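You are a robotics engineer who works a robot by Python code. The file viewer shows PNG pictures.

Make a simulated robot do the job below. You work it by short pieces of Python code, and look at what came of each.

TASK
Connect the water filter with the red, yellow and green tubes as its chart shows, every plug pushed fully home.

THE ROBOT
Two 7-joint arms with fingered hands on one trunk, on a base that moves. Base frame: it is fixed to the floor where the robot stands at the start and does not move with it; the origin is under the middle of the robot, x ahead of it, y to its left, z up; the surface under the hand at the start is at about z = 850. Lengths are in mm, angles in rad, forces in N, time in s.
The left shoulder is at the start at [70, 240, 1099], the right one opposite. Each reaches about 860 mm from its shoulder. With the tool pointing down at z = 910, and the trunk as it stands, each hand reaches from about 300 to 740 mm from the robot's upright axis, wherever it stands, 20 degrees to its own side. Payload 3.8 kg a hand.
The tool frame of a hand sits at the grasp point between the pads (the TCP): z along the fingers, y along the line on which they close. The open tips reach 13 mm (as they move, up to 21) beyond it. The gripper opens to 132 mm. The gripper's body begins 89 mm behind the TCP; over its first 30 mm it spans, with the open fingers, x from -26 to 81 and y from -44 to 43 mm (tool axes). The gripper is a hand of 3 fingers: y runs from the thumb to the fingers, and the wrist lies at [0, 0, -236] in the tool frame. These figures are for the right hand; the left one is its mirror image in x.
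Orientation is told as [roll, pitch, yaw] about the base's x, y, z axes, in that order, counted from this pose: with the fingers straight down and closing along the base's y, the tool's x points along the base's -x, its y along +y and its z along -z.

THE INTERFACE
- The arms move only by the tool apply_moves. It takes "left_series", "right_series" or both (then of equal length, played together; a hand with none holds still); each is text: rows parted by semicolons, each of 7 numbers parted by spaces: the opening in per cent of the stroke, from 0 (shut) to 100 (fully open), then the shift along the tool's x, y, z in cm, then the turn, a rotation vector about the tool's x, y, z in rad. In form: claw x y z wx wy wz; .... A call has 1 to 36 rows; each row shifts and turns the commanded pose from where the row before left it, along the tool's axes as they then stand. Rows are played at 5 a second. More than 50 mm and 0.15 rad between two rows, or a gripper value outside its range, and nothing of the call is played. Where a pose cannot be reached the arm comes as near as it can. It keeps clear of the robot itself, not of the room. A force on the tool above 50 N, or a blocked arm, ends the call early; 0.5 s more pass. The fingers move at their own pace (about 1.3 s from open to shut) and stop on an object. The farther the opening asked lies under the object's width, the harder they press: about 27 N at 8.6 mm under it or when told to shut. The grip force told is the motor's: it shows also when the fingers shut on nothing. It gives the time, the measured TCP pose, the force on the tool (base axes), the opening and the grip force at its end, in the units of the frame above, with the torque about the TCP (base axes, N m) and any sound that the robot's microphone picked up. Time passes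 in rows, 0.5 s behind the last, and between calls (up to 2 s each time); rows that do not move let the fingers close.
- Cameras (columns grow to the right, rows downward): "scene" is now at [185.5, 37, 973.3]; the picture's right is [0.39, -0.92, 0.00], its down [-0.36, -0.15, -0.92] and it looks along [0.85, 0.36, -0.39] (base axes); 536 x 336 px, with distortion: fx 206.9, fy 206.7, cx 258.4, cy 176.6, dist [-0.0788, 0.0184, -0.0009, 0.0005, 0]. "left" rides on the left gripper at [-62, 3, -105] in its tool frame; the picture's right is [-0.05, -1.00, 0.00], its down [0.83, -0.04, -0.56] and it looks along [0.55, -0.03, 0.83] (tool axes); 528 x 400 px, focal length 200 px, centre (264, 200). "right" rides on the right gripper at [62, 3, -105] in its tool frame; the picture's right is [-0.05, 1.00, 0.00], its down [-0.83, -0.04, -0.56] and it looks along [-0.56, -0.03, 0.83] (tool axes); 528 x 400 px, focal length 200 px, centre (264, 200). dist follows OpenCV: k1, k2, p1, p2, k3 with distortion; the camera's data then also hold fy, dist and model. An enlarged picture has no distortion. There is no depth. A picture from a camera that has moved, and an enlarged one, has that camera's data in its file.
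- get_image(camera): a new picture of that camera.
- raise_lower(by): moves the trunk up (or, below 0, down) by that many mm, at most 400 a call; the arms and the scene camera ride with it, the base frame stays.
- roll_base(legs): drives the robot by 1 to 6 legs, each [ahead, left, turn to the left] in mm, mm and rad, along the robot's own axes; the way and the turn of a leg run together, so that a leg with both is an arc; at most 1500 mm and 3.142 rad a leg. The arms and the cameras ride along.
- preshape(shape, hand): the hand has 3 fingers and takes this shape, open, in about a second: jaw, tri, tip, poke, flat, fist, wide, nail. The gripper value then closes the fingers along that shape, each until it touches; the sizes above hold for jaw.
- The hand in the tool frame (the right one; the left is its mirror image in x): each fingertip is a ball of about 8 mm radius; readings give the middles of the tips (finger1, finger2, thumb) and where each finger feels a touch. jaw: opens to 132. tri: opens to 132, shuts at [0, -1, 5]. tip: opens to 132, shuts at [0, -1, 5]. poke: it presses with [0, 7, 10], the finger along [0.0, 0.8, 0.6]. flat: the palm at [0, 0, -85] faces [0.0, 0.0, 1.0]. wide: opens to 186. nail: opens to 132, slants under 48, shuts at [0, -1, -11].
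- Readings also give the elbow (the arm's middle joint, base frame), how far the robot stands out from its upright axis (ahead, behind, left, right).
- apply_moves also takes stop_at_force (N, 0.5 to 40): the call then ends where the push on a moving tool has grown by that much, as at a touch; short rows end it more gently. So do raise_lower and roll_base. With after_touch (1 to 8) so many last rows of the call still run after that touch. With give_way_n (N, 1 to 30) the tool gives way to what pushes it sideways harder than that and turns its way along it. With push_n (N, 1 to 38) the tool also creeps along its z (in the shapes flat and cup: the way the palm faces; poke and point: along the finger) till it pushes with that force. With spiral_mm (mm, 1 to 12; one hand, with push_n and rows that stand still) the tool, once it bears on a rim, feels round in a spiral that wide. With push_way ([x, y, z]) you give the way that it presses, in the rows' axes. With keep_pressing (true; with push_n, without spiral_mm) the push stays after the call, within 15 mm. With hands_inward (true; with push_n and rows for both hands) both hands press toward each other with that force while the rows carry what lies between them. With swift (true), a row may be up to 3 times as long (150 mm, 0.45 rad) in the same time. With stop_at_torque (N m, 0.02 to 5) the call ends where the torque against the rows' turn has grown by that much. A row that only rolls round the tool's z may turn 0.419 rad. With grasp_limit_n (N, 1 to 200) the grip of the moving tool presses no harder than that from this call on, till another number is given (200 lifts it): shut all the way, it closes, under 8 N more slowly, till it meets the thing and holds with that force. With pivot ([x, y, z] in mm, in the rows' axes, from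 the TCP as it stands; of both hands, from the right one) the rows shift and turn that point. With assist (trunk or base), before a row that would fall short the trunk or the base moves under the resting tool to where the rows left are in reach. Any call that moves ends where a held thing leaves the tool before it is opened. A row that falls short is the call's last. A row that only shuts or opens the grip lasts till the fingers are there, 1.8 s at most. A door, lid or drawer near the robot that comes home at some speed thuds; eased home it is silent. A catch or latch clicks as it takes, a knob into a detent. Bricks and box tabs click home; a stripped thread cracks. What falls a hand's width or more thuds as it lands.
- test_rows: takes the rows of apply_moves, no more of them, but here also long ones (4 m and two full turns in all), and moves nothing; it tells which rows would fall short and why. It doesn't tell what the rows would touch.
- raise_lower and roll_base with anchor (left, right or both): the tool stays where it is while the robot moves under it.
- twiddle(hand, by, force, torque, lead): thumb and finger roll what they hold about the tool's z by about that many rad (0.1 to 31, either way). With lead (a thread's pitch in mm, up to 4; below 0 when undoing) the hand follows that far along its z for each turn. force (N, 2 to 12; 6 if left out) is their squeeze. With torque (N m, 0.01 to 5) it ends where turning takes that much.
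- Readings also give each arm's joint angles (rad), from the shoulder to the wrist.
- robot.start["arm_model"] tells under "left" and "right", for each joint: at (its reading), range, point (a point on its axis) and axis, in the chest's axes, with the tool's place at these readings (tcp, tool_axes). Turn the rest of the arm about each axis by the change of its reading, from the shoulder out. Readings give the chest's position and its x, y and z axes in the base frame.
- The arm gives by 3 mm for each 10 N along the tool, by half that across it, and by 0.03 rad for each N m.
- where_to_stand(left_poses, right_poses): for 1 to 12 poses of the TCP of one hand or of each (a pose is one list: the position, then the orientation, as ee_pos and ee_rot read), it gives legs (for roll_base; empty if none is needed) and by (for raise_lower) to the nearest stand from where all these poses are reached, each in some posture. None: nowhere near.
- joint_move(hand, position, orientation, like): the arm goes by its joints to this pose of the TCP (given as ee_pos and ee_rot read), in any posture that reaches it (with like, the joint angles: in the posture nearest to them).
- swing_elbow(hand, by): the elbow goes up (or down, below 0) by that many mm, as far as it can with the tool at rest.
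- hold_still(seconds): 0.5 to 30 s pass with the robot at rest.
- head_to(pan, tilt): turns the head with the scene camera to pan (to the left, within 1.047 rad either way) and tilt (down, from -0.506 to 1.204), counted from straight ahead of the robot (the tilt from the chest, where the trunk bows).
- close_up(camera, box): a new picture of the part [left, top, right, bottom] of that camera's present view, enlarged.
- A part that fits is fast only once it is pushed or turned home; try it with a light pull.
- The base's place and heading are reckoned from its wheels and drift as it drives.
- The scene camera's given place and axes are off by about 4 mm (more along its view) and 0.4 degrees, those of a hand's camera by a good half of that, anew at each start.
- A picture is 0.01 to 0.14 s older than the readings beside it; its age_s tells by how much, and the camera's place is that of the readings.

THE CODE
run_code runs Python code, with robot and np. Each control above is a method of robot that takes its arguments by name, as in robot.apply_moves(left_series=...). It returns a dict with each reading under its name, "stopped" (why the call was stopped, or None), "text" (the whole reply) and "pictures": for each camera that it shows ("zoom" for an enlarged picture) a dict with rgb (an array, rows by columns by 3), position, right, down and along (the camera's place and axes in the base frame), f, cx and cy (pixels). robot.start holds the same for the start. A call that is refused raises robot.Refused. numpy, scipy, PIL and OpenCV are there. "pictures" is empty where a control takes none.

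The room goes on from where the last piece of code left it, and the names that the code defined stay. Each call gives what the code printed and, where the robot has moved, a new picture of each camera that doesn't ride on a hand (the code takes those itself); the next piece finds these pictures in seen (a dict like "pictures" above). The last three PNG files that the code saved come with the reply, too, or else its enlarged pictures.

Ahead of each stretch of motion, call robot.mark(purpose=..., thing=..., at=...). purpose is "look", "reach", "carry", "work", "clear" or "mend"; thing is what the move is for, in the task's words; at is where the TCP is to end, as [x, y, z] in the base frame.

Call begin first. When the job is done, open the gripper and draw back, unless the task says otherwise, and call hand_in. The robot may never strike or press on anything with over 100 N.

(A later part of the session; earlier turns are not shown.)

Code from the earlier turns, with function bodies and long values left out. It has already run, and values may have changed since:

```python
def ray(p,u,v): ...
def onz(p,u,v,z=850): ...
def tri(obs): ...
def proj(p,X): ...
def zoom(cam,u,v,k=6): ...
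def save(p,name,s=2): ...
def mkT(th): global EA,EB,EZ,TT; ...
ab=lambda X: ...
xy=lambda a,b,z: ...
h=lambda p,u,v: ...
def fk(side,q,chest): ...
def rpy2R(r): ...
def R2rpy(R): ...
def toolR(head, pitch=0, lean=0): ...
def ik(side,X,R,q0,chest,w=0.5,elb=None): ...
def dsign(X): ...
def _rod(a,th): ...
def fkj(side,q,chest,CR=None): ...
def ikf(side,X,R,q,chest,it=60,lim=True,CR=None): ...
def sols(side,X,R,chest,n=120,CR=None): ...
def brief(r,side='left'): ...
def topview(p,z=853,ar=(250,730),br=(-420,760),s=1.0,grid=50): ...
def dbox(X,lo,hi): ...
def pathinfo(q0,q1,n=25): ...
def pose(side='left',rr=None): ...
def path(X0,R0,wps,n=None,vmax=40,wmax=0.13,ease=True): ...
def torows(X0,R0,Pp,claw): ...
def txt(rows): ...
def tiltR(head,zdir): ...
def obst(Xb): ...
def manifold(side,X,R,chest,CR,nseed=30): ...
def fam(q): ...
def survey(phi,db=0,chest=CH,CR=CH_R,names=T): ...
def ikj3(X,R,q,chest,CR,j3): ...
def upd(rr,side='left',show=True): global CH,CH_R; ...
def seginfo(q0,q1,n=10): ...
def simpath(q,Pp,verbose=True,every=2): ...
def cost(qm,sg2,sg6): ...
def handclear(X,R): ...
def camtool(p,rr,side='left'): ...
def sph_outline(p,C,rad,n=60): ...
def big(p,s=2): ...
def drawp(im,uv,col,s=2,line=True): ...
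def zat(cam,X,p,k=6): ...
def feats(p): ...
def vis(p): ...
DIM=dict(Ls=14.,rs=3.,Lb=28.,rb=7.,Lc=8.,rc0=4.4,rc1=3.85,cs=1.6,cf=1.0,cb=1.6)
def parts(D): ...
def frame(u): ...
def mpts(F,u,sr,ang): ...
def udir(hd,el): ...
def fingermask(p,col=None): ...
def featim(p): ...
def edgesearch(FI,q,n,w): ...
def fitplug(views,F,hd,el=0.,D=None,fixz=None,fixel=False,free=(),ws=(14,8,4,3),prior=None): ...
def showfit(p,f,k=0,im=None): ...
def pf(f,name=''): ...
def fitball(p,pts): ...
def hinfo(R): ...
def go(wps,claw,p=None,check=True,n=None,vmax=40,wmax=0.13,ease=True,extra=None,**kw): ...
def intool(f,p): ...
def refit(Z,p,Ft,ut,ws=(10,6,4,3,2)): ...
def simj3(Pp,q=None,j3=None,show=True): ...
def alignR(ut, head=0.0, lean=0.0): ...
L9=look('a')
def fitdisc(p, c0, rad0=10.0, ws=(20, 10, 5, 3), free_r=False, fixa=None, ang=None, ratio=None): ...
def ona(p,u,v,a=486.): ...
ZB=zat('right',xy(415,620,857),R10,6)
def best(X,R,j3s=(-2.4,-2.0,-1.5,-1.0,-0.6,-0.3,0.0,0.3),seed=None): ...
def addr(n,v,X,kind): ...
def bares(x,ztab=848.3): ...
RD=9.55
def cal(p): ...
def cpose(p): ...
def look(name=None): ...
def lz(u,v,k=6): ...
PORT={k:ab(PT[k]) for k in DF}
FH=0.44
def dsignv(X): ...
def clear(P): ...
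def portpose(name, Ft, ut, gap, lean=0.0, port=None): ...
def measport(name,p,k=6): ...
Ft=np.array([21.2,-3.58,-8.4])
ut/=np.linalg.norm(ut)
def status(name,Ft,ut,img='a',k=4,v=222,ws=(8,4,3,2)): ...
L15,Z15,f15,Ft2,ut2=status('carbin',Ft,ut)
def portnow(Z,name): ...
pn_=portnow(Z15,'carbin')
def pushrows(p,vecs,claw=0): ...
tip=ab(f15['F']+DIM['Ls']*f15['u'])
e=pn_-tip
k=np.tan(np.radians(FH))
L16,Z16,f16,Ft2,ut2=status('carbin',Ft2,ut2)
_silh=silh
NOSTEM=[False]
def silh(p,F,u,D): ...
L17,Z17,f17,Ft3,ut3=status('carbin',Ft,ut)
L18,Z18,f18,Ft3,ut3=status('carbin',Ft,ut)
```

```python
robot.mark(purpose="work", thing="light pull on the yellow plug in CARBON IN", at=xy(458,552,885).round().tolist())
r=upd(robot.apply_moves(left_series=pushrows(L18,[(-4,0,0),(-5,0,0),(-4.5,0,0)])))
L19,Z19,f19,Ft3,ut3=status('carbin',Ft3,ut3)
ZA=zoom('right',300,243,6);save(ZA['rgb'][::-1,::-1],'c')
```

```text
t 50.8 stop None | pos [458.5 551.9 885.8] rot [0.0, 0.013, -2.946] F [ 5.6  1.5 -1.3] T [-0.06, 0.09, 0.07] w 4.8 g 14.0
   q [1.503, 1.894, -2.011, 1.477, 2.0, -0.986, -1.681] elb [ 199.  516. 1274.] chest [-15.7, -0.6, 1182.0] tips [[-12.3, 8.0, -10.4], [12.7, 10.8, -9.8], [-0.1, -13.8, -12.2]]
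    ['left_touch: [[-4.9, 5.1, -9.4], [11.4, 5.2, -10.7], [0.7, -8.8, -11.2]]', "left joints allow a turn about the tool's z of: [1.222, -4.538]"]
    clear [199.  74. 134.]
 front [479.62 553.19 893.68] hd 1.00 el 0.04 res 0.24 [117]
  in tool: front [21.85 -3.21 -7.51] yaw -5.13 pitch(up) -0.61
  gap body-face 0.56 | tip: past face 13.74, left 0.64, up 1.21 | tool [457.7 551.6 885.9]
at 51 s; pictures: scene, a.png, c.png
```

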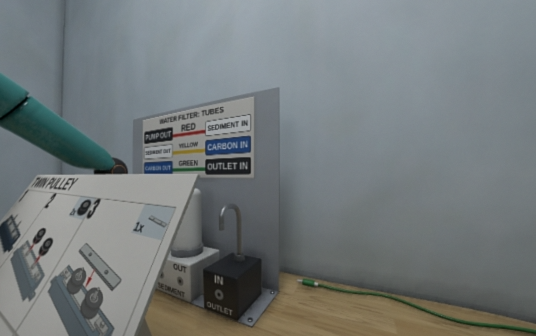

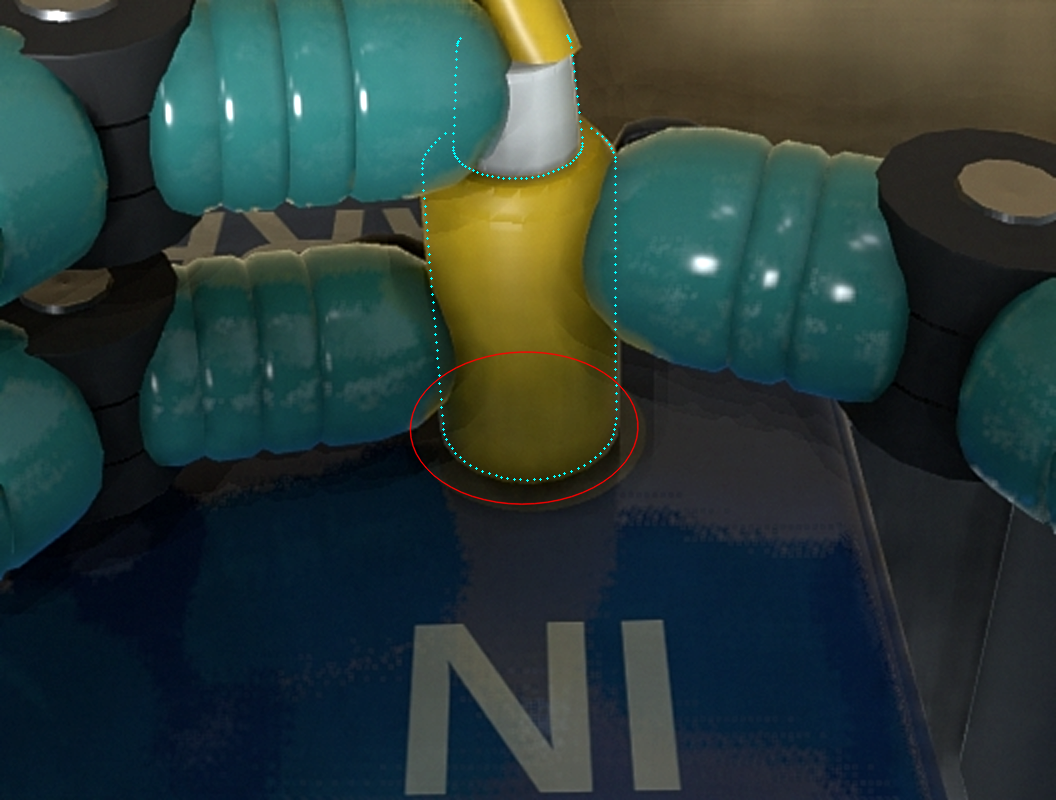

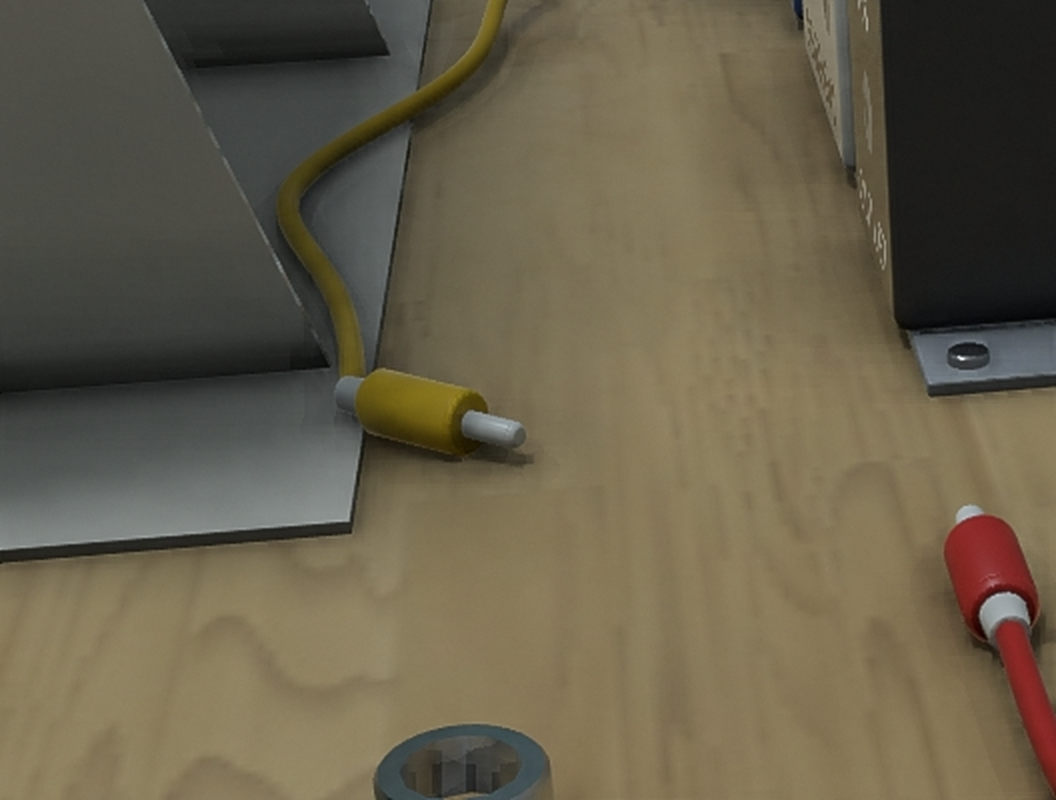

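```python
NOSTEM[0]=False
robot.mark(purpose="clear", thing="yellow plug in CARBON IN", at=xy(445,530,935).round().tolist())
def release(p,open_=22,fwd=3.0):
    return upd(robot.apply_moves(left_series=pushrows(p,[(fwd,0,0)],claw=8)+'; '+pushrows(p,[(-3,0,0)],claw=open_)+'; '+pushrows(p,[(-3,0,2)],claw=open_),grasp_limit_n=5),show=False)
r=release(L19);brief(r)
L20=look('a');ZA=zoom('right',290,255,4);save(ZA['rgb'][::-1,::-1],'c')
```

```text
t 51.9 stop None | pos [452.4 553.3 888.4] rot [-0.002, 0.008, -2.946] F [-0.5 -0.1 -0.2] T [-0.02, 0.06, 0.03] w 28.1 g 0.0
   q [1.504, 1.913, -2.005, 1.497, 1.986, -0.995, -1.674] elb [ 195.  516. 1277.] chest [-15.4, 0.2, 1181.8] tips [[-12.1, 22.7, -11.4], [11.8, 22.8, -11.3], [0.1, -24.5, -11.2]]
    ["left joints allow a turn about the tool's z of: [1.222, -4.538]"]
at 52 s; pictures: scene, a.png, c.png
```

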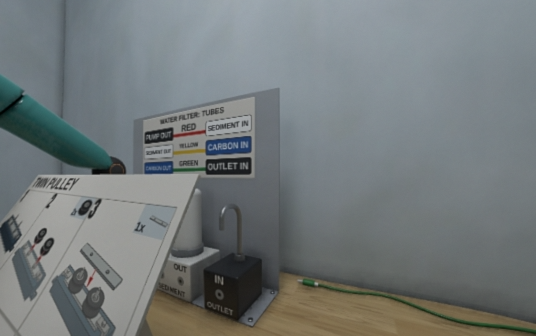

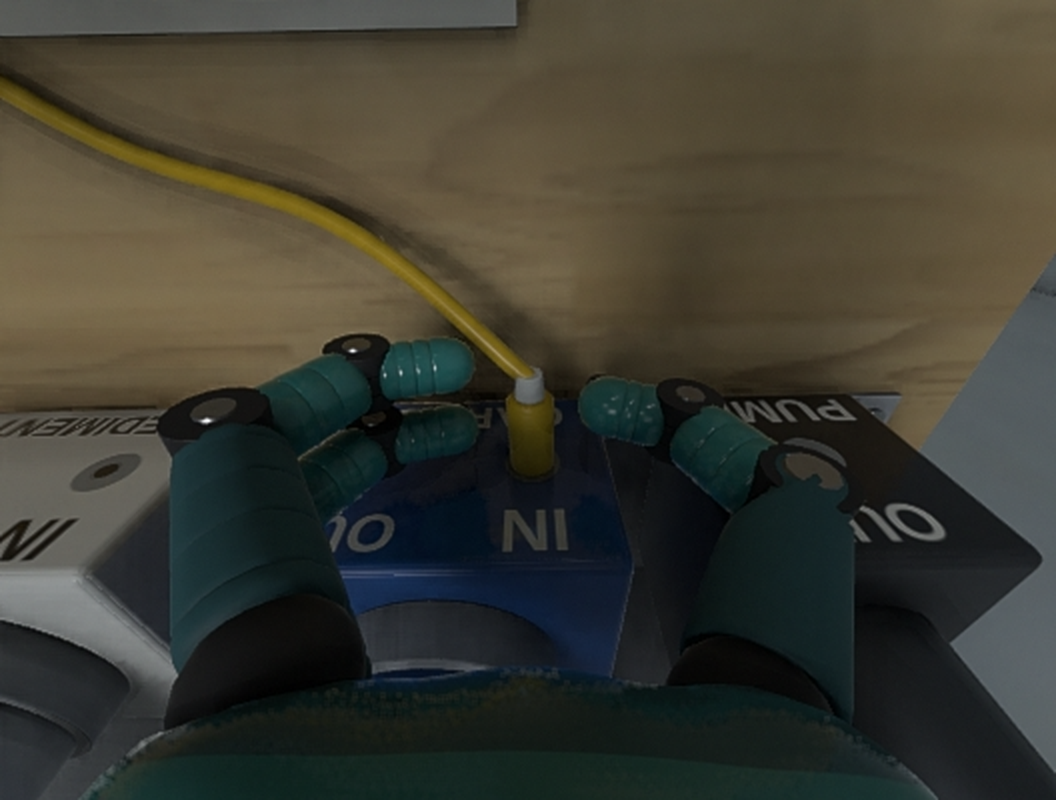

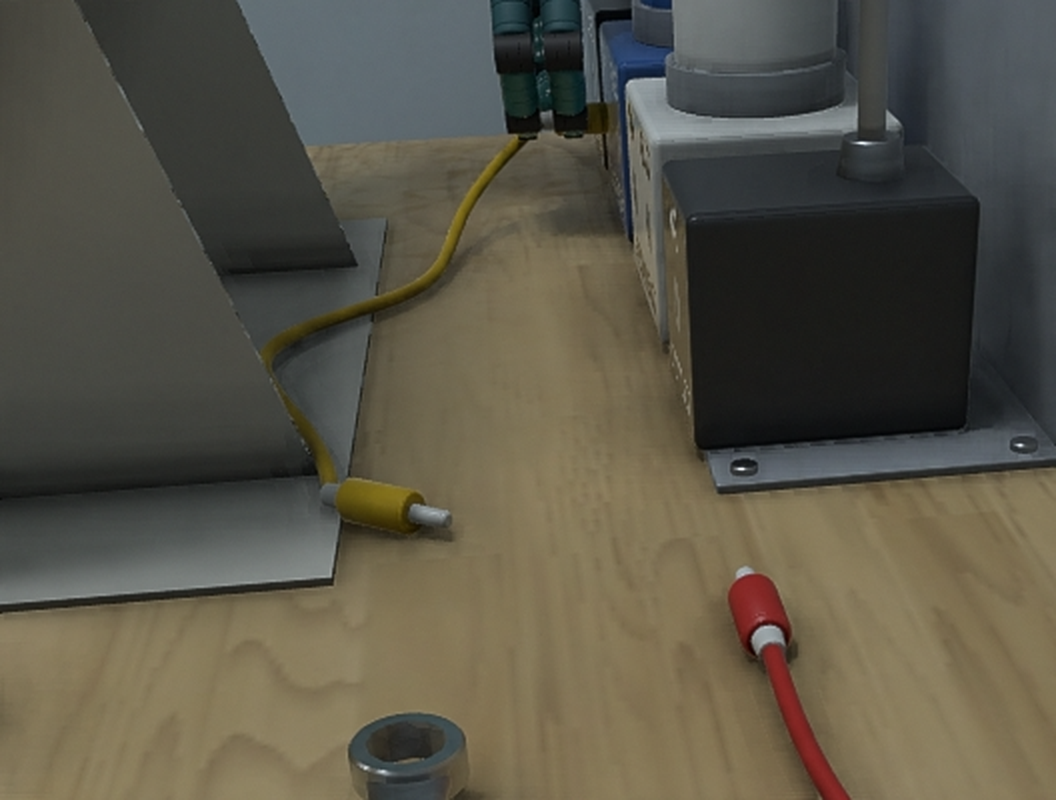

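```python
robot.mark(purpose="reach", thing="right plug of the yellow tube", at=xy(372,178,846).round().tolist())
Xc,Rc=cpose(L20)
wps=[(xy(442,548,915),Rc),(xy(425,400,935),toolR(-15)),(xy(400,195,905),toolR(-50))]
Pp=path(Xc,Rc,wps,vmax=34,wmax=0.128);print(len(Pp));q,mc=simj3(Pp)
assert mc.min()>60
r=go(wps,22,L20,vmax=34,wmax=0.128)
L21=look('b');Z21=lz(266,175,3);save(Z21,'a')
save(zoom('right',310,262,3)['rgb'][::-1,::-1],'c')
```

```text
15
sim: end q [ 1.84  1.49 -2.    2.26  1.56 -1.04 -1.11] err 0.0 clear [167.  76.  79.] hand 45 margin 0.25
t 55.3 stop None | pos [401.3 194.5 906.2] rot [0.002, 0.007, 2.536] F [-0.1 -0.2 -0.1] T [-0.03, -0.02, -0.01] w 29.7 g 0.2
   q [1.66, 1.518, -1.782, 2.258, 1.55, -1.122, -1.129] elb [ 306.  451. 1271.] chest [-15.4, 0.2, 1181.7] tips [[-11.3, 22.2, -11.1], [11.8, 22.8, -11.3], [0.2, -24.2, -11.4]]
    ["left joints allow a turn about the tool's z of: [1.745, -4.014]"]
    clear [151.  81.  82.]
at 55 s; pictures: scene, b.png, a.png, c.png
```

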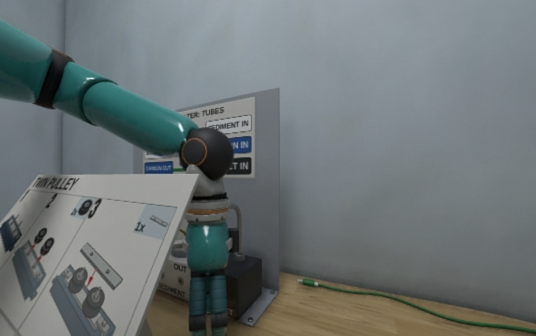

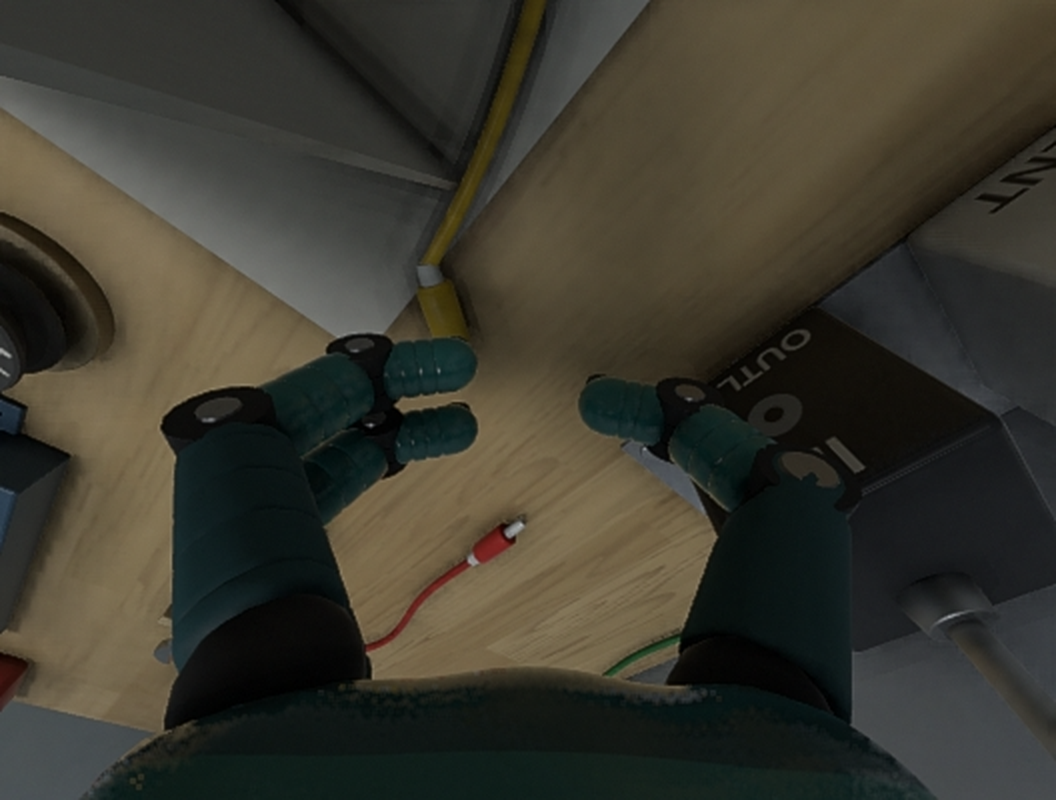

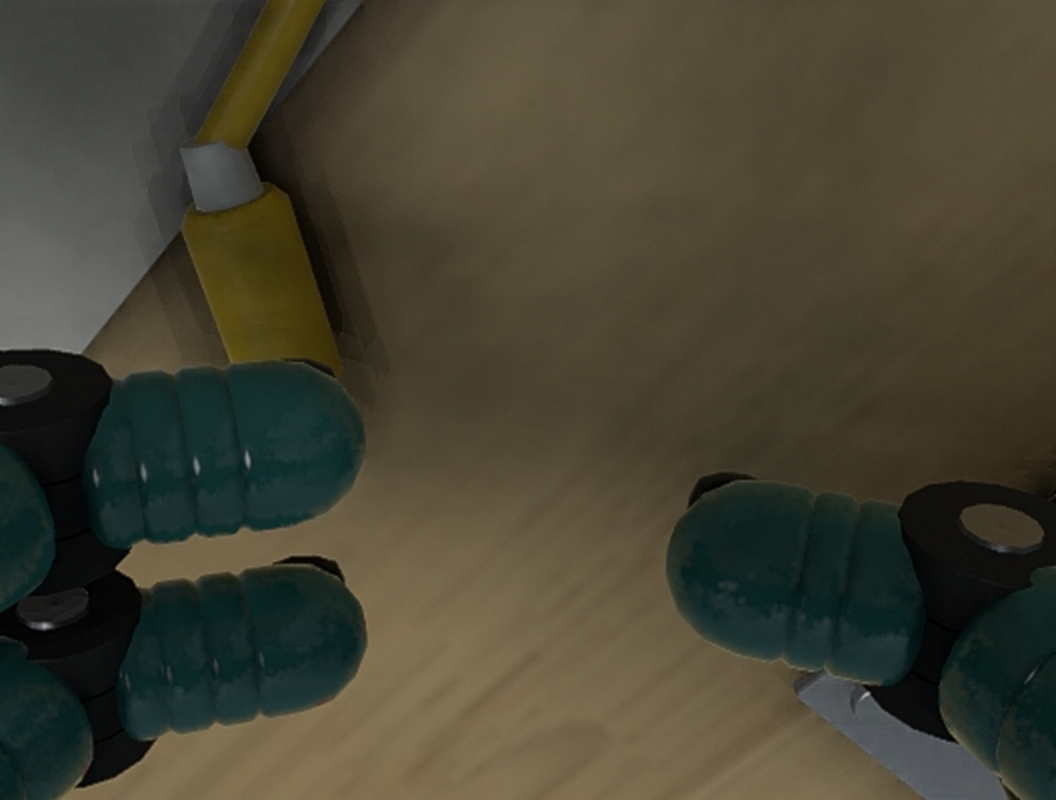

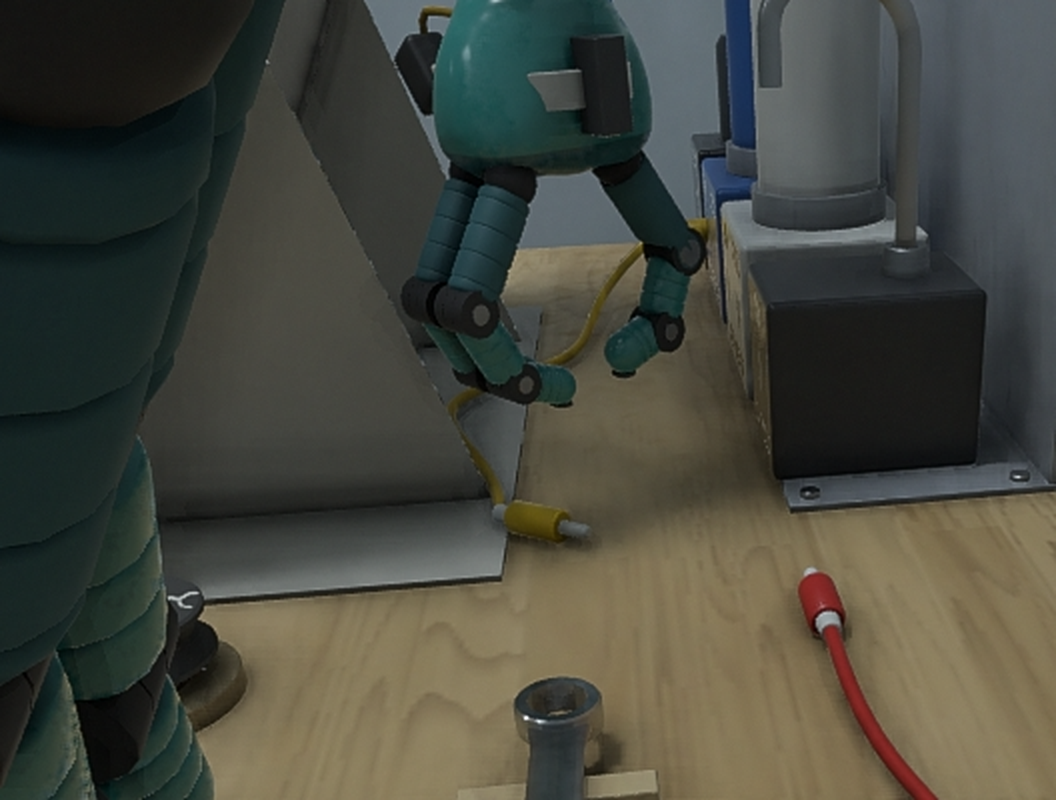

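```python
Z21b=lz(222,155,6)
c1=onz(*h(Z21,235,205),855.5);c2=onz(*h(Z21,286,365),855.5);d=ab(c2-c1);hd=np.arctan2(d[1],d[0]);print(ab(c1),np.degrees(hd))
NOSTEM[0]=True
fA=fitplug([Z21b],c1+27.7*udir(hd,0),hd,ws=(20,10,5,3,2),fixz=855.5,fixel=True);pf(fA,'A');save(showfit(Z21b,fA),'a',1)
NOSTEM[0]=False
def onb(p,u,v,b):
    o,d=ray(p,u,v);o=ab(o);d=ab(d);return o+d*(b-o[1])/d[1]
print('rib edge (left cam)',[onb(*h(L21,u,v),214.3).round(1) for u,v in((455,186),(300,150),(150,114),(0,77))])
ZRr=zoom('right',310,262,3)
print('rib edge (right cam)',[onb(*h(ZRr,1056-u,800-v),212.5).round(1) for u,v in((488,497),(400,325),(268,65))])
print('plate edge',[ab(onz(*h(L21,u,v),851)).round(1) for u,v in((650,0),(520,158),(390,330))])
print('cam housing seen from right',[ab(ray(*h(ZRr,1056-u,800-v))[1]).round(3) for u,v in((396,62),(410,35),(432,114))])
# camera housing outline from the earlier side view (hand at SEDIMENT OUT)
Xs_,Rs_=cpose(cal(L9))
for u,v in((240,30),(253,52),(305,5)):
    p_=onb(*h(ZB,1056-u,800-v),ab(Xs_)[1]+3)+[-2.5,0,3];print((Rs_.T@(xy(*p_)-Xs_)).round(1))
```

```text
[362.834 182.345 855.5  ] -36.70192490055732
A front [384.56 166.56 855.5 ] hd -35.41 el -0.00 res 0.14 [174]
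rib edge (left cam) [array([347.2, 214.3, 846.6]), array([326.7, 214.3, 926.7]), array([319.9, 214.3, 952.4]), array([316.3, 214.3, 965.3])]
rib edge (right cam) [array([354.2, 212.5, 853. ]), array([330.8, 212.5, 932.6]), array([ 302.7,  212.5, 1029.5])]
plate edge [array([360.1, 292.5, 851. ]), array([358.8, 237.3, 851. ]), array([360.3, 151.2, 851. ])]
cam housing seen from right [array([-0.146,  0.985, -0.088]), array([-0.134,  0.988, -0.073]), array([-0.128,  0.984, -0.12 ])]
[ -73.     2.5 -107.3]
[ -70.8    2.3 -102.5]
[ -56.6    1.3 -111.7]
at 55 s; pictures: a.png
```

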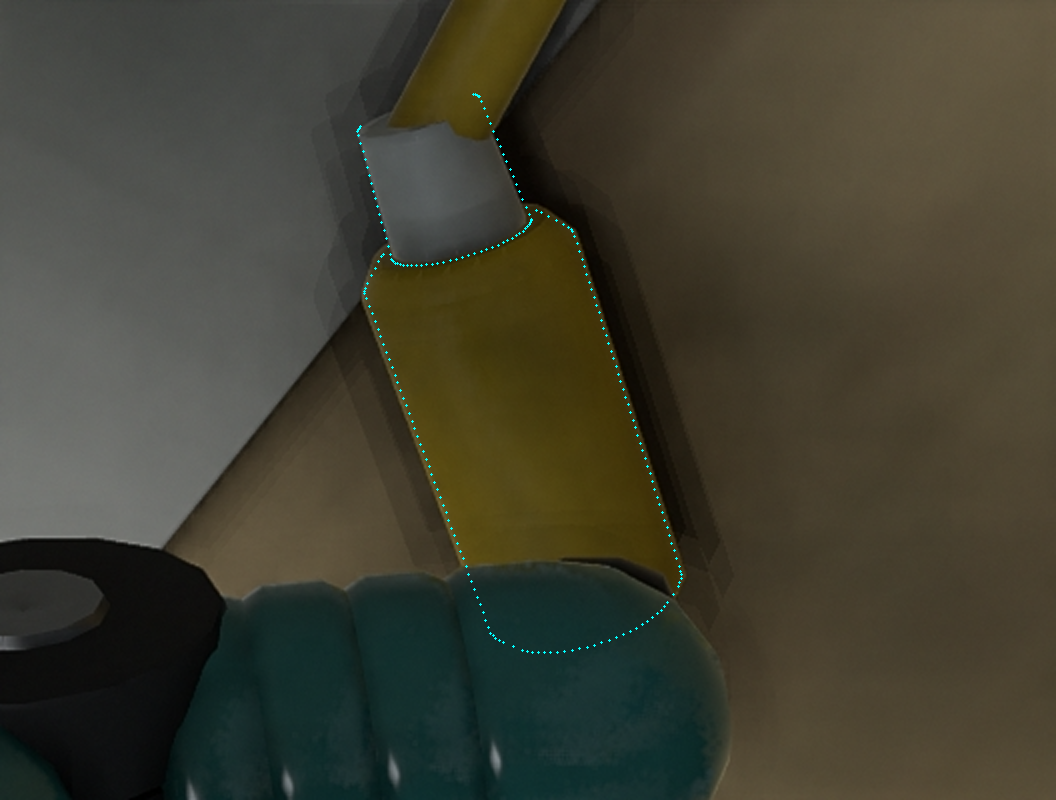

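```python
def drib(X):
    X=np.atleast_2d(X)@TT.T;out=[]
    for b0 in (214.3,466.4):
        da=np.maximum((X[:,0]-(350-0.27*(X[:,2]-850)))*0.965,0);db=np.maximum(np.abs(X[:,1]-b0)-2,0);out.append(np.hypot(da,db))
    return np.minimum(*out)
g=lambda xs,ys,zs:np.array([[x,y,z] for x in xs for y in ys for z in zs],float)
HP2=np.vstack([g(np.linspace(-81,-52,8),np.linspace(-18,24,10),(-92,-120)),g(np.linspace(-52,-28,6),(-5,5),(-105,)),g(np.linspace(-28,28,12),(-44,44),(-88,-120)),g((-28,28),np.linspace(-44,44,16),(-88,-120)),g(np.linspace(-22,22,10),(68,),(-40,-55)),g((-10,0,10),(-68,),(-40,-55))])
for hd,ln,a in((-85,-4,371),(-85,0,371),(-80,-4,371)):
    R=toolR(hd,0,ln);X=xy(a,176,849);print(hinfo(R),'rib',drib(X+HP2@R.T).min().round(),'wrist',ab(X-236*R[:,2]).round())
    for j3 in(-1.78,-2.1,-2.4):simj3([(X,R)],j3=j3)
```

```text
head -85.00 pitch 0.00 lean(y up) 4.00 rib 13.0 wrist [ 387.  177. 1084.]
sim: end q [ 1.51  1.39 -1.78  2.25  1.45 -1.06 -1.62] err 0.0 clear [116.  52.  73.] hand 92 margin 0.26
sim: end q [ 1.77  1.34 -2.1   2.25  1.49 -0.9  -1.6 ] err 0.0 clear [145.  58.  73.] hand 92 margin 0.27
sim: end q [ 2.    1.22 -2.4   2.24  1.54 -0.71 -1.59] err 0.1 clear [170.  61.  73.] hand 92 margin 0.17
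head -85.00 pitch 0.00 lean(y up) 0.00 rib 12.0 wrist [ 371.  176. 1085.]
sim: end q [ 1.5   1.4  -1.78  2.31  1.33 -1.07 -1.52] err 0.0 clear [116.  41.  59.] hand 88 margin 0.21
sim: end q [ 1.76  1.34 -2.1   2.3   1.35 -0.91 -1.48] err 0.0 clear [144.  45.  59.] hand 88 margin 0.21
sim: end q [ 2.    1.23 -2.4   2.29  1.37 -0.72 -1.43] err 0.0 clear [170.  47.  59.] hand 88 margin 0.17
head -80.00 pitch 0.00 lean(y up) 4.00 rib 16.0 wrist [ 387.  179. 1084.]
sim: end q [ 1.51  1.4  -1.78  2.25  1.45 -1.05 -1.54] err 0.0 clear [116.  52.  73.] hand 91 margin 0.26
sim: end q [ 1.77  1.34 -2.1   2.25  1.48 -0.9  -1.52] err 0.0 clear [145.  57.  73.] hand 91 margin 0.27
sim: end q [ 2.    1.23 -2.4   2.24  1.54 -0.71 -1.5 ] err 0.0 clear [170.  61.  73.] hand 91 margin 0.17
at 55 s; pictures: none, as the robot has not moved
```

```python
robot.mark(purpose="mend", thing="right plug of the yellow tube, raked out from the card's foot", at=xy(425,172,848).round().tolist())
Rk=toolR(-80,0,-4)
wps=[(xy(380,180,893),toolR(-74,0,-3)),(xy(371.5,178,872),Rk)]
Xc,Rc=cpose(L21);Pp=path(Xc,Rc,wps,vmax=14,wmax=0.12);print(len(Pp),min(drib(X+HP2@R.T).min() for X,R in Pp));q,mc=simj3(Pp)
r=go(wps,32,L21,vmax=14,wmax=0.12)
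L22=look('b');Xc,Rc=cpose(L22);print(ab(Xc),hinfo(Rc));print([ab(Xc+Rc@t).round(1) for t in r['left_fingertips']])
save(zoom('right',310,255,4)['rgb'][::-1,::-1],'c')
```

```text
8 16.376214352802656
sim: end q [ 1.57  1.44 -1.78  2.28  1.51 -1.08 -1.56] err 0.0 clear [130.  58.  67.] hand 57 margin 0.23
t 57.3 stop None | pos [374.9 178.  872.7] rot [0.071, 0.001, 2.016] F [-0.5 -0.7 -0.2] T [-0.02, -0.02, -0.05] w 40.6 g 0.1
   q [1.63, 1.436, -1.829, 2.278, 1.522, -1.065, -1.562] elb [ 328.  434. 1256.] chest [-13.6, 0.6, 1180.1] tips [[-12.5, 28.9, -11.0], [11.4, 29.2, -10.9], [0.2, -30.3, -11.8]]
    ["left joints allow a turn about the tool's z of: [1.396, -4.538]"]
    clear [133.  61.  70.]
[372.025 176.791 871.05 ] head -79.86 pitch -0.08 lean(y up) 3.86
[array([342.2, 184.1, 884. ]), array([346.1, 160.6, 883.9]), array([402.6, 182. , 880.8])]
at 57 s; pictures: scene, b.png, c.png
```

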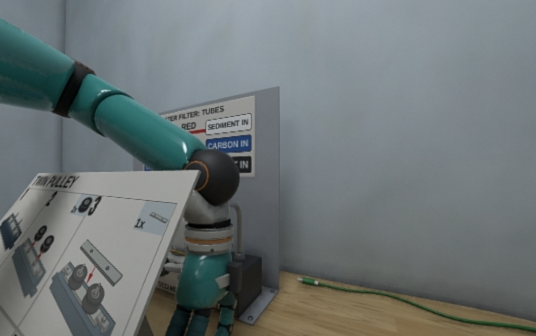

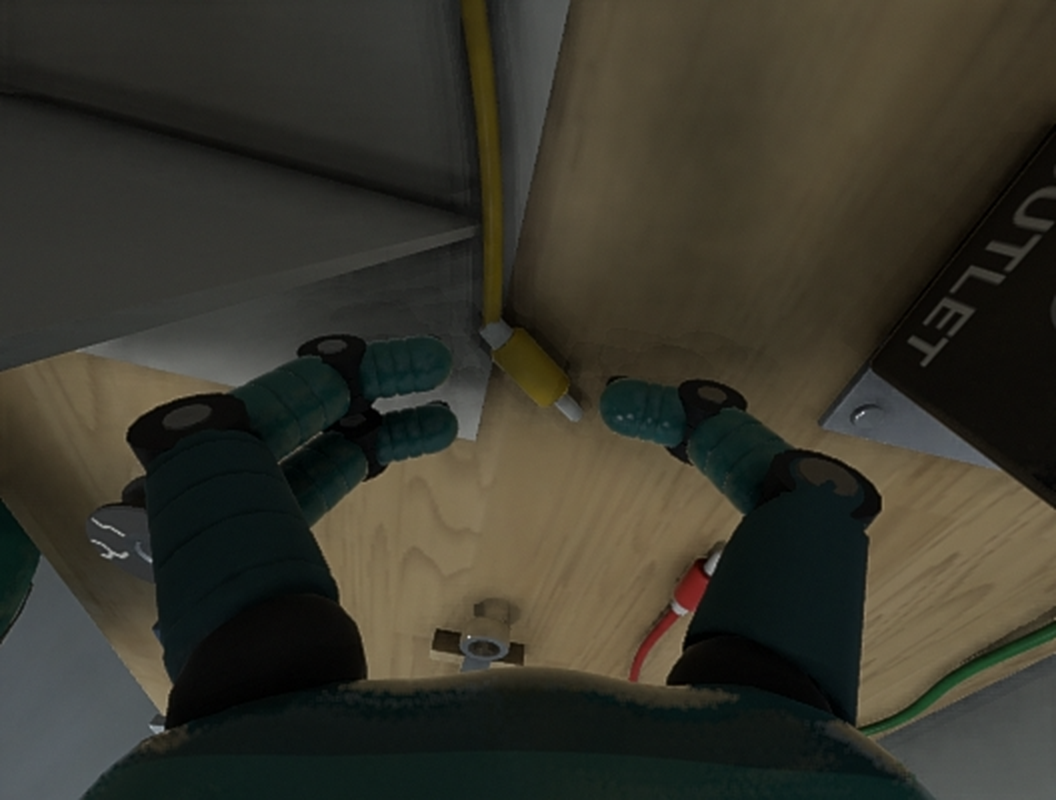

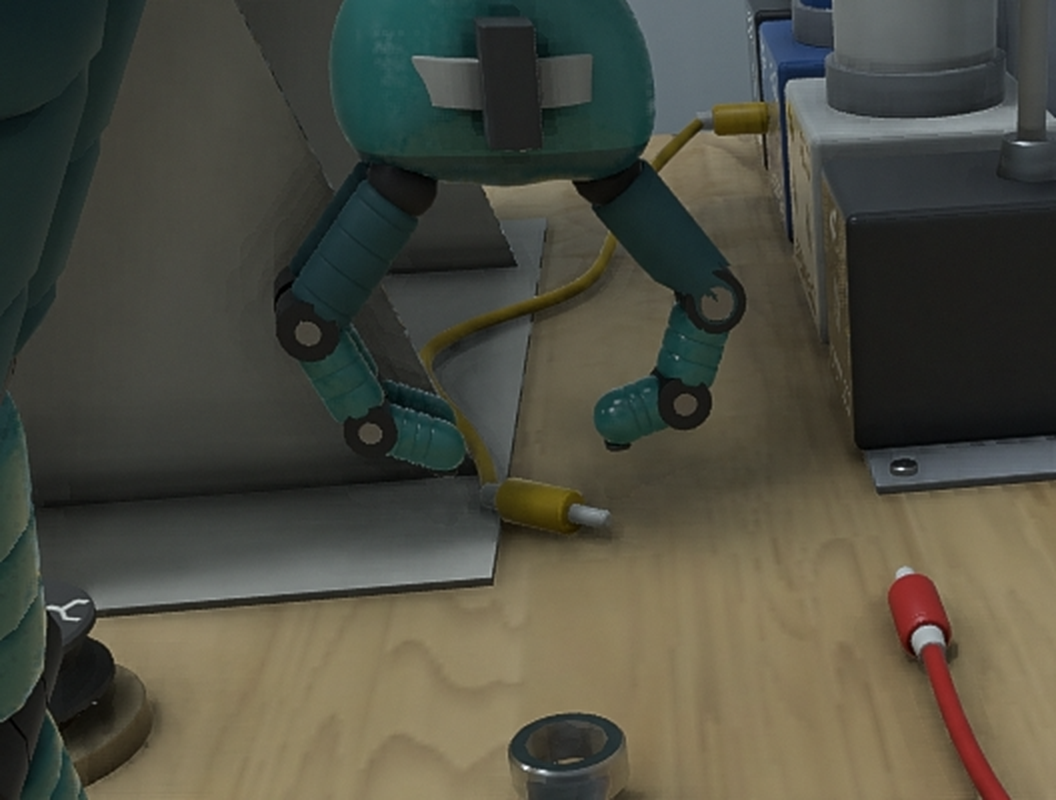

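```python
r=go([(xy(370.5,179.5,849.6),Rk)],32,L22,n=4,stop_at_force=3)
if r['stopped'] is None:
    L23=look();print(ab(cpose(L23)[0]))
    r=go([(xy(392,178.5,849.3),toolR(-80,0,-3)),(xy(412,177,848.3),toolR(-80))],lambda n:np.linspace(32,22,n),L23,n=8,stop_at_force=4)
L24=look('b');Xc,Rc=cpose(L24);print(ab(Xc),hinfo(Rc));Z24=lz(260,200,4);save(Z24,'a')
save(zoom('right',300,255,4)['rgb'][::-1,::-1],'c')
```

```text
t 58.6 stop None | pos [373.6 181.  851.8] rot [0.071, 0.001, 2.016] F [-0.7 -0.4  0.6] T [-0.01, 0.02, -0.01] w 40.6 g 0.0
   q [1.583, 1.417, -1.845, 2.258, 1.471, -1.031, -1.552] elb [ 332.  431. 1244.] chest [-13.7, 0.8, 1180.1] tips [[-12.5, 28.9, -11.0], [11.4, 29.2, -10.9], [0.2, -30.3, -11.8]]
    ["left joints allow a turn about the tool's z of: [1.396, -4.538]"]
    clear [124.  55.  74.]
[371.635 181.402 851.405]
t 61.1 stop None | pos [414.2 176.2 848.6] rot [0.007, 0.006, 2.008] F [-0.2  0.6 -0.1] T [0.01, 0.0, -0.02] w 30.4 g 0.0
   q [1.578, 1.375, -1.824, 2.162, 1.449, -1.026, -1.588] elb [ 341.  422. 1241.] chest [-13.6, 0.7, 1180.1] tips [[-12.7, 23.0, -11.5], [12.5, 21.9, -10.6], [0.1, -23.7, -12.3]]
    ["left joints allow a turn about the tool's z of: [1.396, -4.538]"]
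    clear [119.  72.  99.]
[412.219 175.813 847.923] head -80.27 pitch 0.31 lean(y up) 0.41
at 62 s; pictures: scene, b.png, a.png, c.png
```

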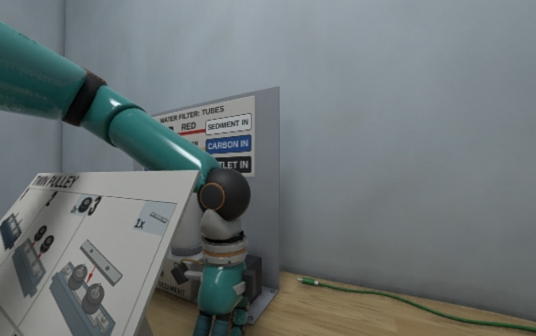

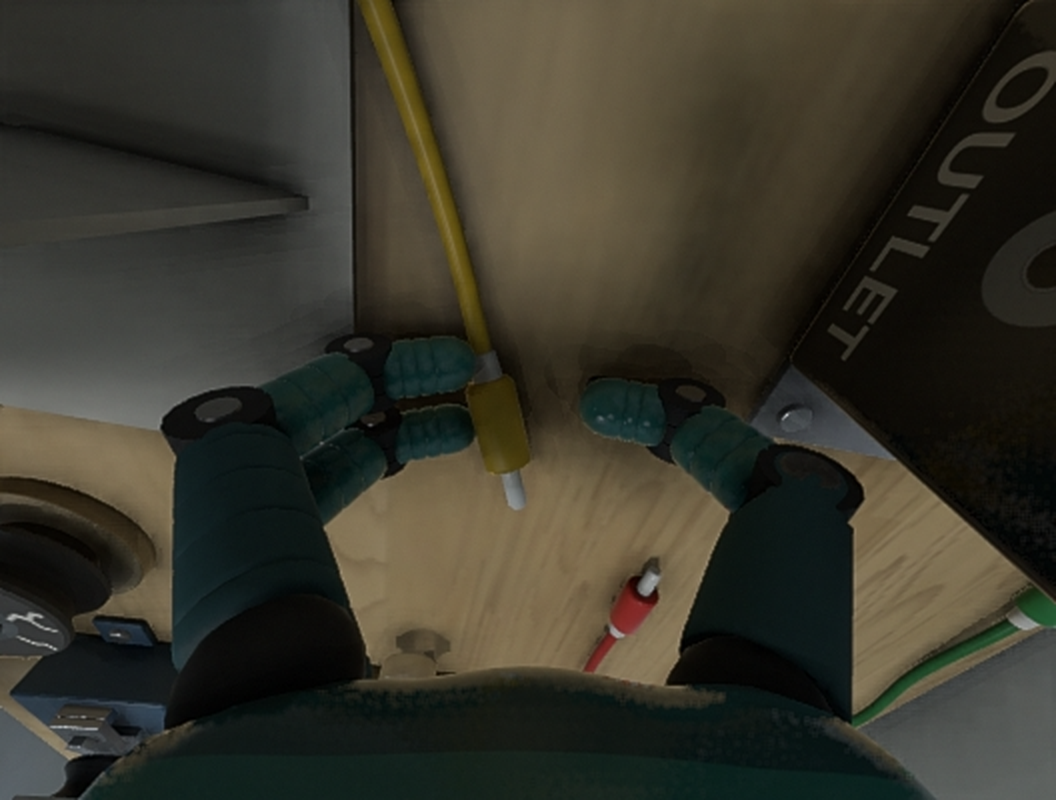

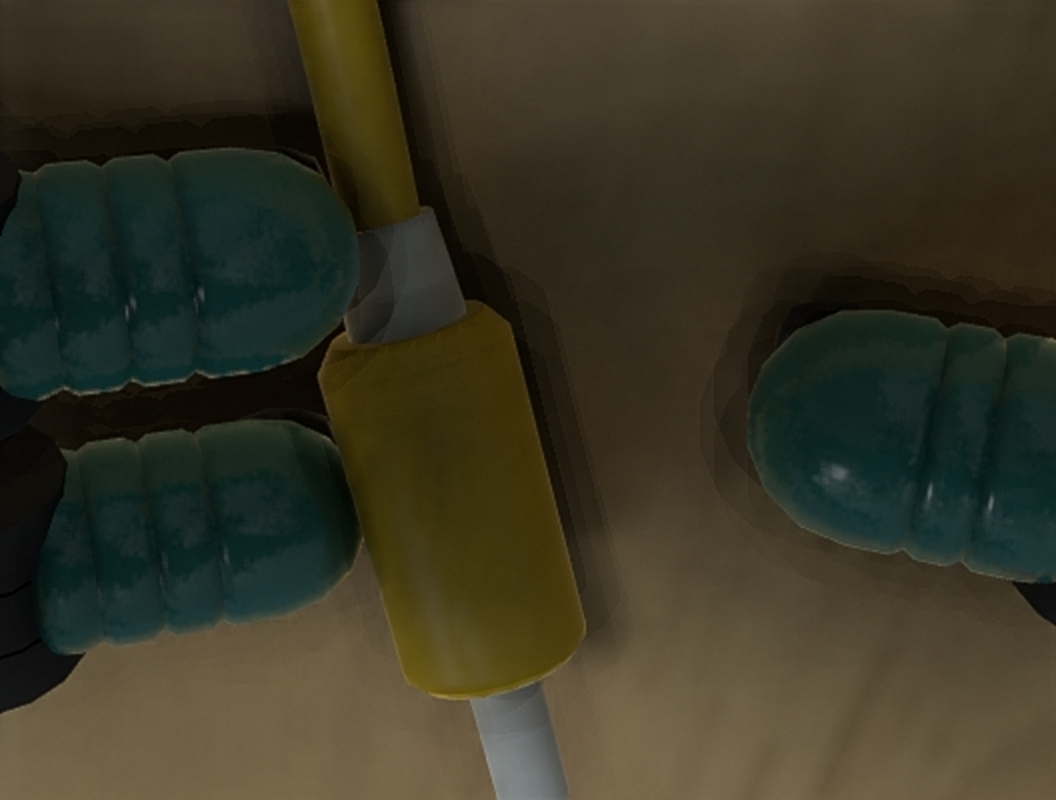

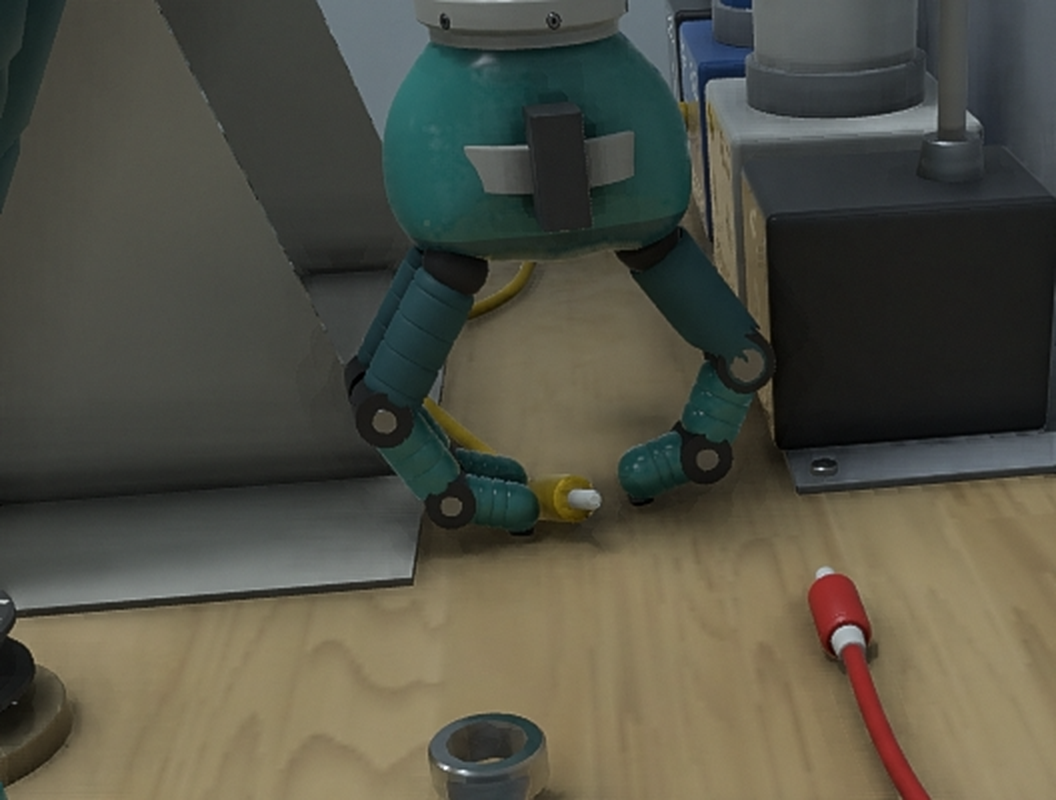

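```python
Z24b=lz(250,213,4)
c1=onz(*h(Z24,410,330),857);c2=onz(*h(Z24,500,640),863);d=ab(c2-c1);hd=np.arctan2(d[1],d[0]);print(ab(c1),ab(c2),np.degrees(hd))
fA=fitplug([Z24b],c2,hd,np.radians(12),ws=(24,16,10,5,3,2));pf(fA,'A');save(showfit(Z24b,fA),'a',1);intool(fA,L24)
print('collar end',ab(fA['F']-35.9*fA['u']))
```

```text
[400.922 179.019 857.   ] [412.469 156.209 863.   ] -63.15259263990011
A front [412.51 154.44 863.01] hd -63.45 el 16.94 res 0.22 [254]
  in tool: front [ 21.2    3.43 -14.94] yaw -16.68 pitch(up) 16.76
collar end [397.162 185.162 852.546]
at 62 s; pictures: a.png
```

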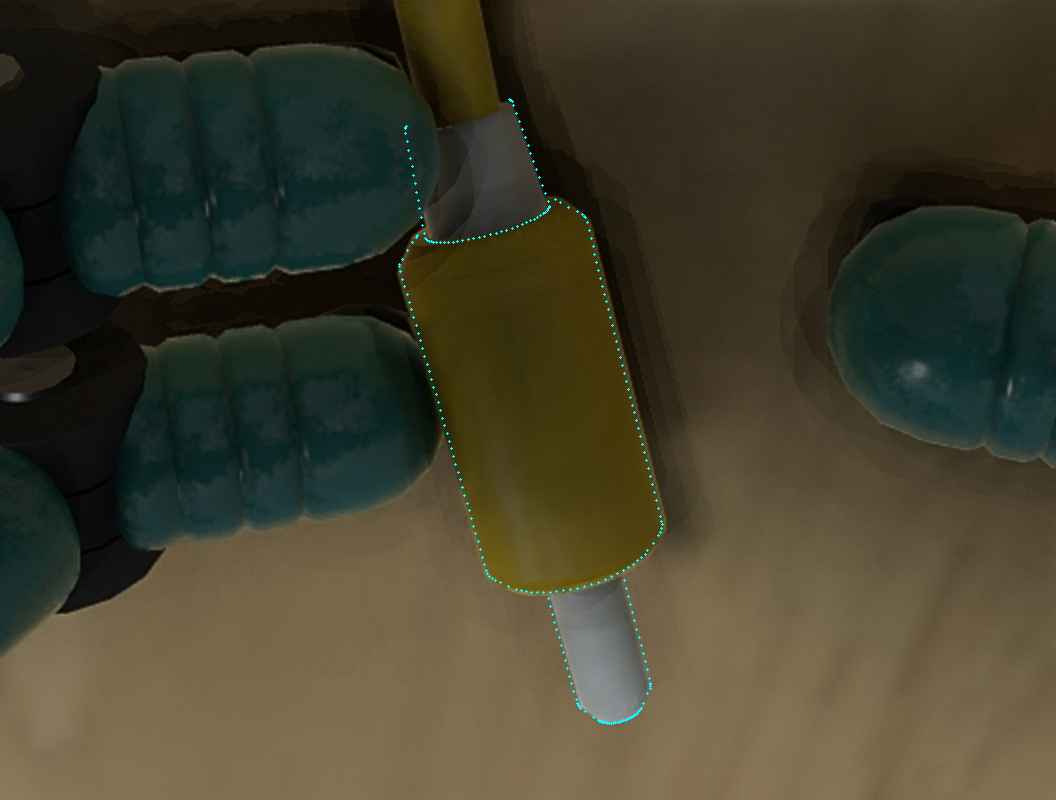

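```python
robot.mark(purpose="reach", thing="right plug of the yellow tube", at=xy(403,172,846).round().tolist())
r=go([(xy(403.2,171.8,848.2),toolR(-65))],22,L24,n=3,ease=False)
L25=look();Z25=lz(266,205,4)
fA=fitplug([Z25],xy(413,153,855.5),np.radians(-63.5),0,ws=(24,16,10,5,3,2));pf(fA,'A');save(showfit(Z25,fA),'a',1);intool(fA,L25);print(ab(cpose(L25)[0]))
```

```text
t 62.8 stop None | pos [404.6 172.  848.7] rot [-0.003, -0.001, 2.279] F [-0.2  0.1 -0.8] T [0.02, -0.02, -0.04] w 29.2 g 0.0
   q [1.571, 1.354, -1.831, 2.187, 1.414, -1.037, -1.262] elb [ 341.  418. 1244.] chest [-14.2, -1.0, 1181.7] tips [[-12.2, 22.5, -11.2], [11.8, 21.4, -11.2], [-0.4, -23.3, -12.0]]
    ["left joints allow a turn about the tool's z of: [1.745, -4.189]"]
    clear [120.  67.  90.]
A front [414.06 151.9  854.83] hd -59.02 el 0.19 res 0.21 [235]
  in tool: front [23.44 -1.14 -7.51] yaw -5.63 pitch(up) 0.44
[403.007 172.641 847.423]
at 63 s; pictures: scene, a.png
```

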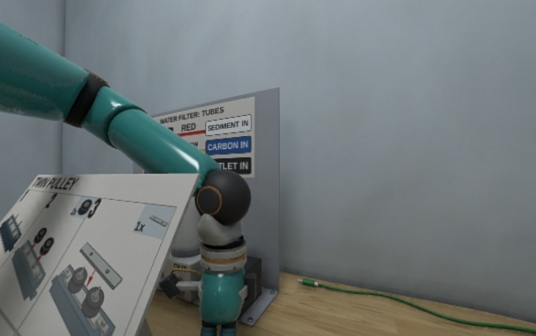

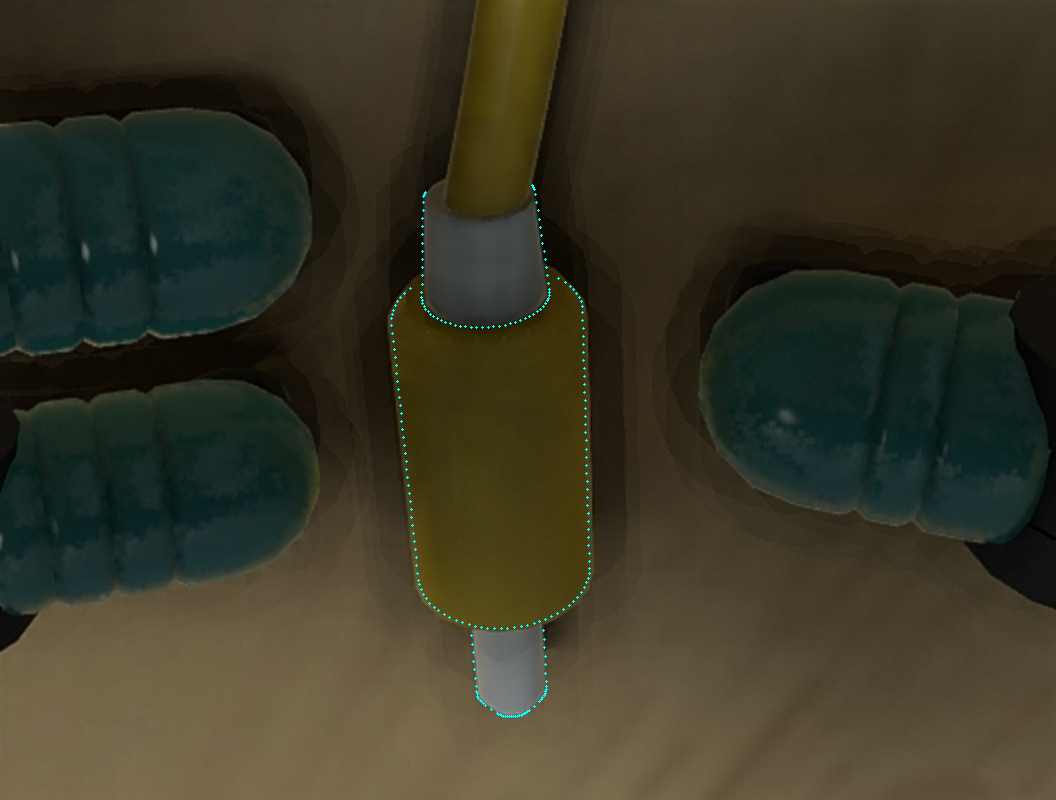

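```python
def grasp(f,p,sx=21.3,op=20):
    F,u=intool(f,p);dx=F[0]-sx;dy=(F-13*u)[1]+1.2
    r=upd(robot.apply_moves(left_series=f'{op} {dx/10:.3f} {dy/10:.3f} 0 0 0 0; {op} 0 0 0 0 0 0; {op} 0 0 0 0 0 0',push_n=3),show=False);print('pressed',ab(r['left_ee_pos']),r['left_contact_force'])
    r=upd(robot.apply_moves(left_series='0 0 0 0 0 0 0; 0 0 0 0 0 0 0',push_n=3,grasp_limit_n=5))
    p=look();Z=lz(266,210,4.3)
    f,F,u=refit(Z,p,np.array([sx,-3,-9.]),np.array([0.998,-0.06,0.005]),ws=(20,10,5,3,2));print(ab(cpose(p)[0]));save(showfit(Z,f),'a',1)
    return r,p,F,u
r,L26,Ft,ut=grasp(fA,L25,op=22)
```

```text
in tool: front [23.44 -1.14 -7.51] yaw -5.63 pitch(up) 0.44
pressed [404.764 170.227 846.9  ] [0.3, -0.2, 4.2]
t 64.8 stop None | pos [404.5 170.2 847.7] rot [-0.003, 0.001, 2.278] F [0.7 0.5 0.6] T [-0.01, -0.01, -0.02] w 12.5 g 0.0
   q [1.567, 1.347, -1.829, 2.187, 1.407, -1.035, -1.253] elb [ 343.  416. 1240.] chest [-14.3, -1.0, 1181.7] tips [[-12.1, 12.2, -11.2], [11.7, 12.1, -11.4], [-0.1, -16.0, -11.9]]
    ['left_touch: [-, [11.2, 7.7, -9.2], [0.5, -12.2, -6.6]]', "left joints allow a turn about the tool's z of: [1.745, -4.189]"]
    clear [118.  66.  89.]
 front [414.36 152.55 855.75] hd -56.19 el -0.67 res 0.31 [224]
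  in tool: front [ 20.58  -4.   -10.18] yaw -8.61 pitch(up) -0.53
[402.01  169.523 845.622]
at 65 s; pictures: scene, a.png
```

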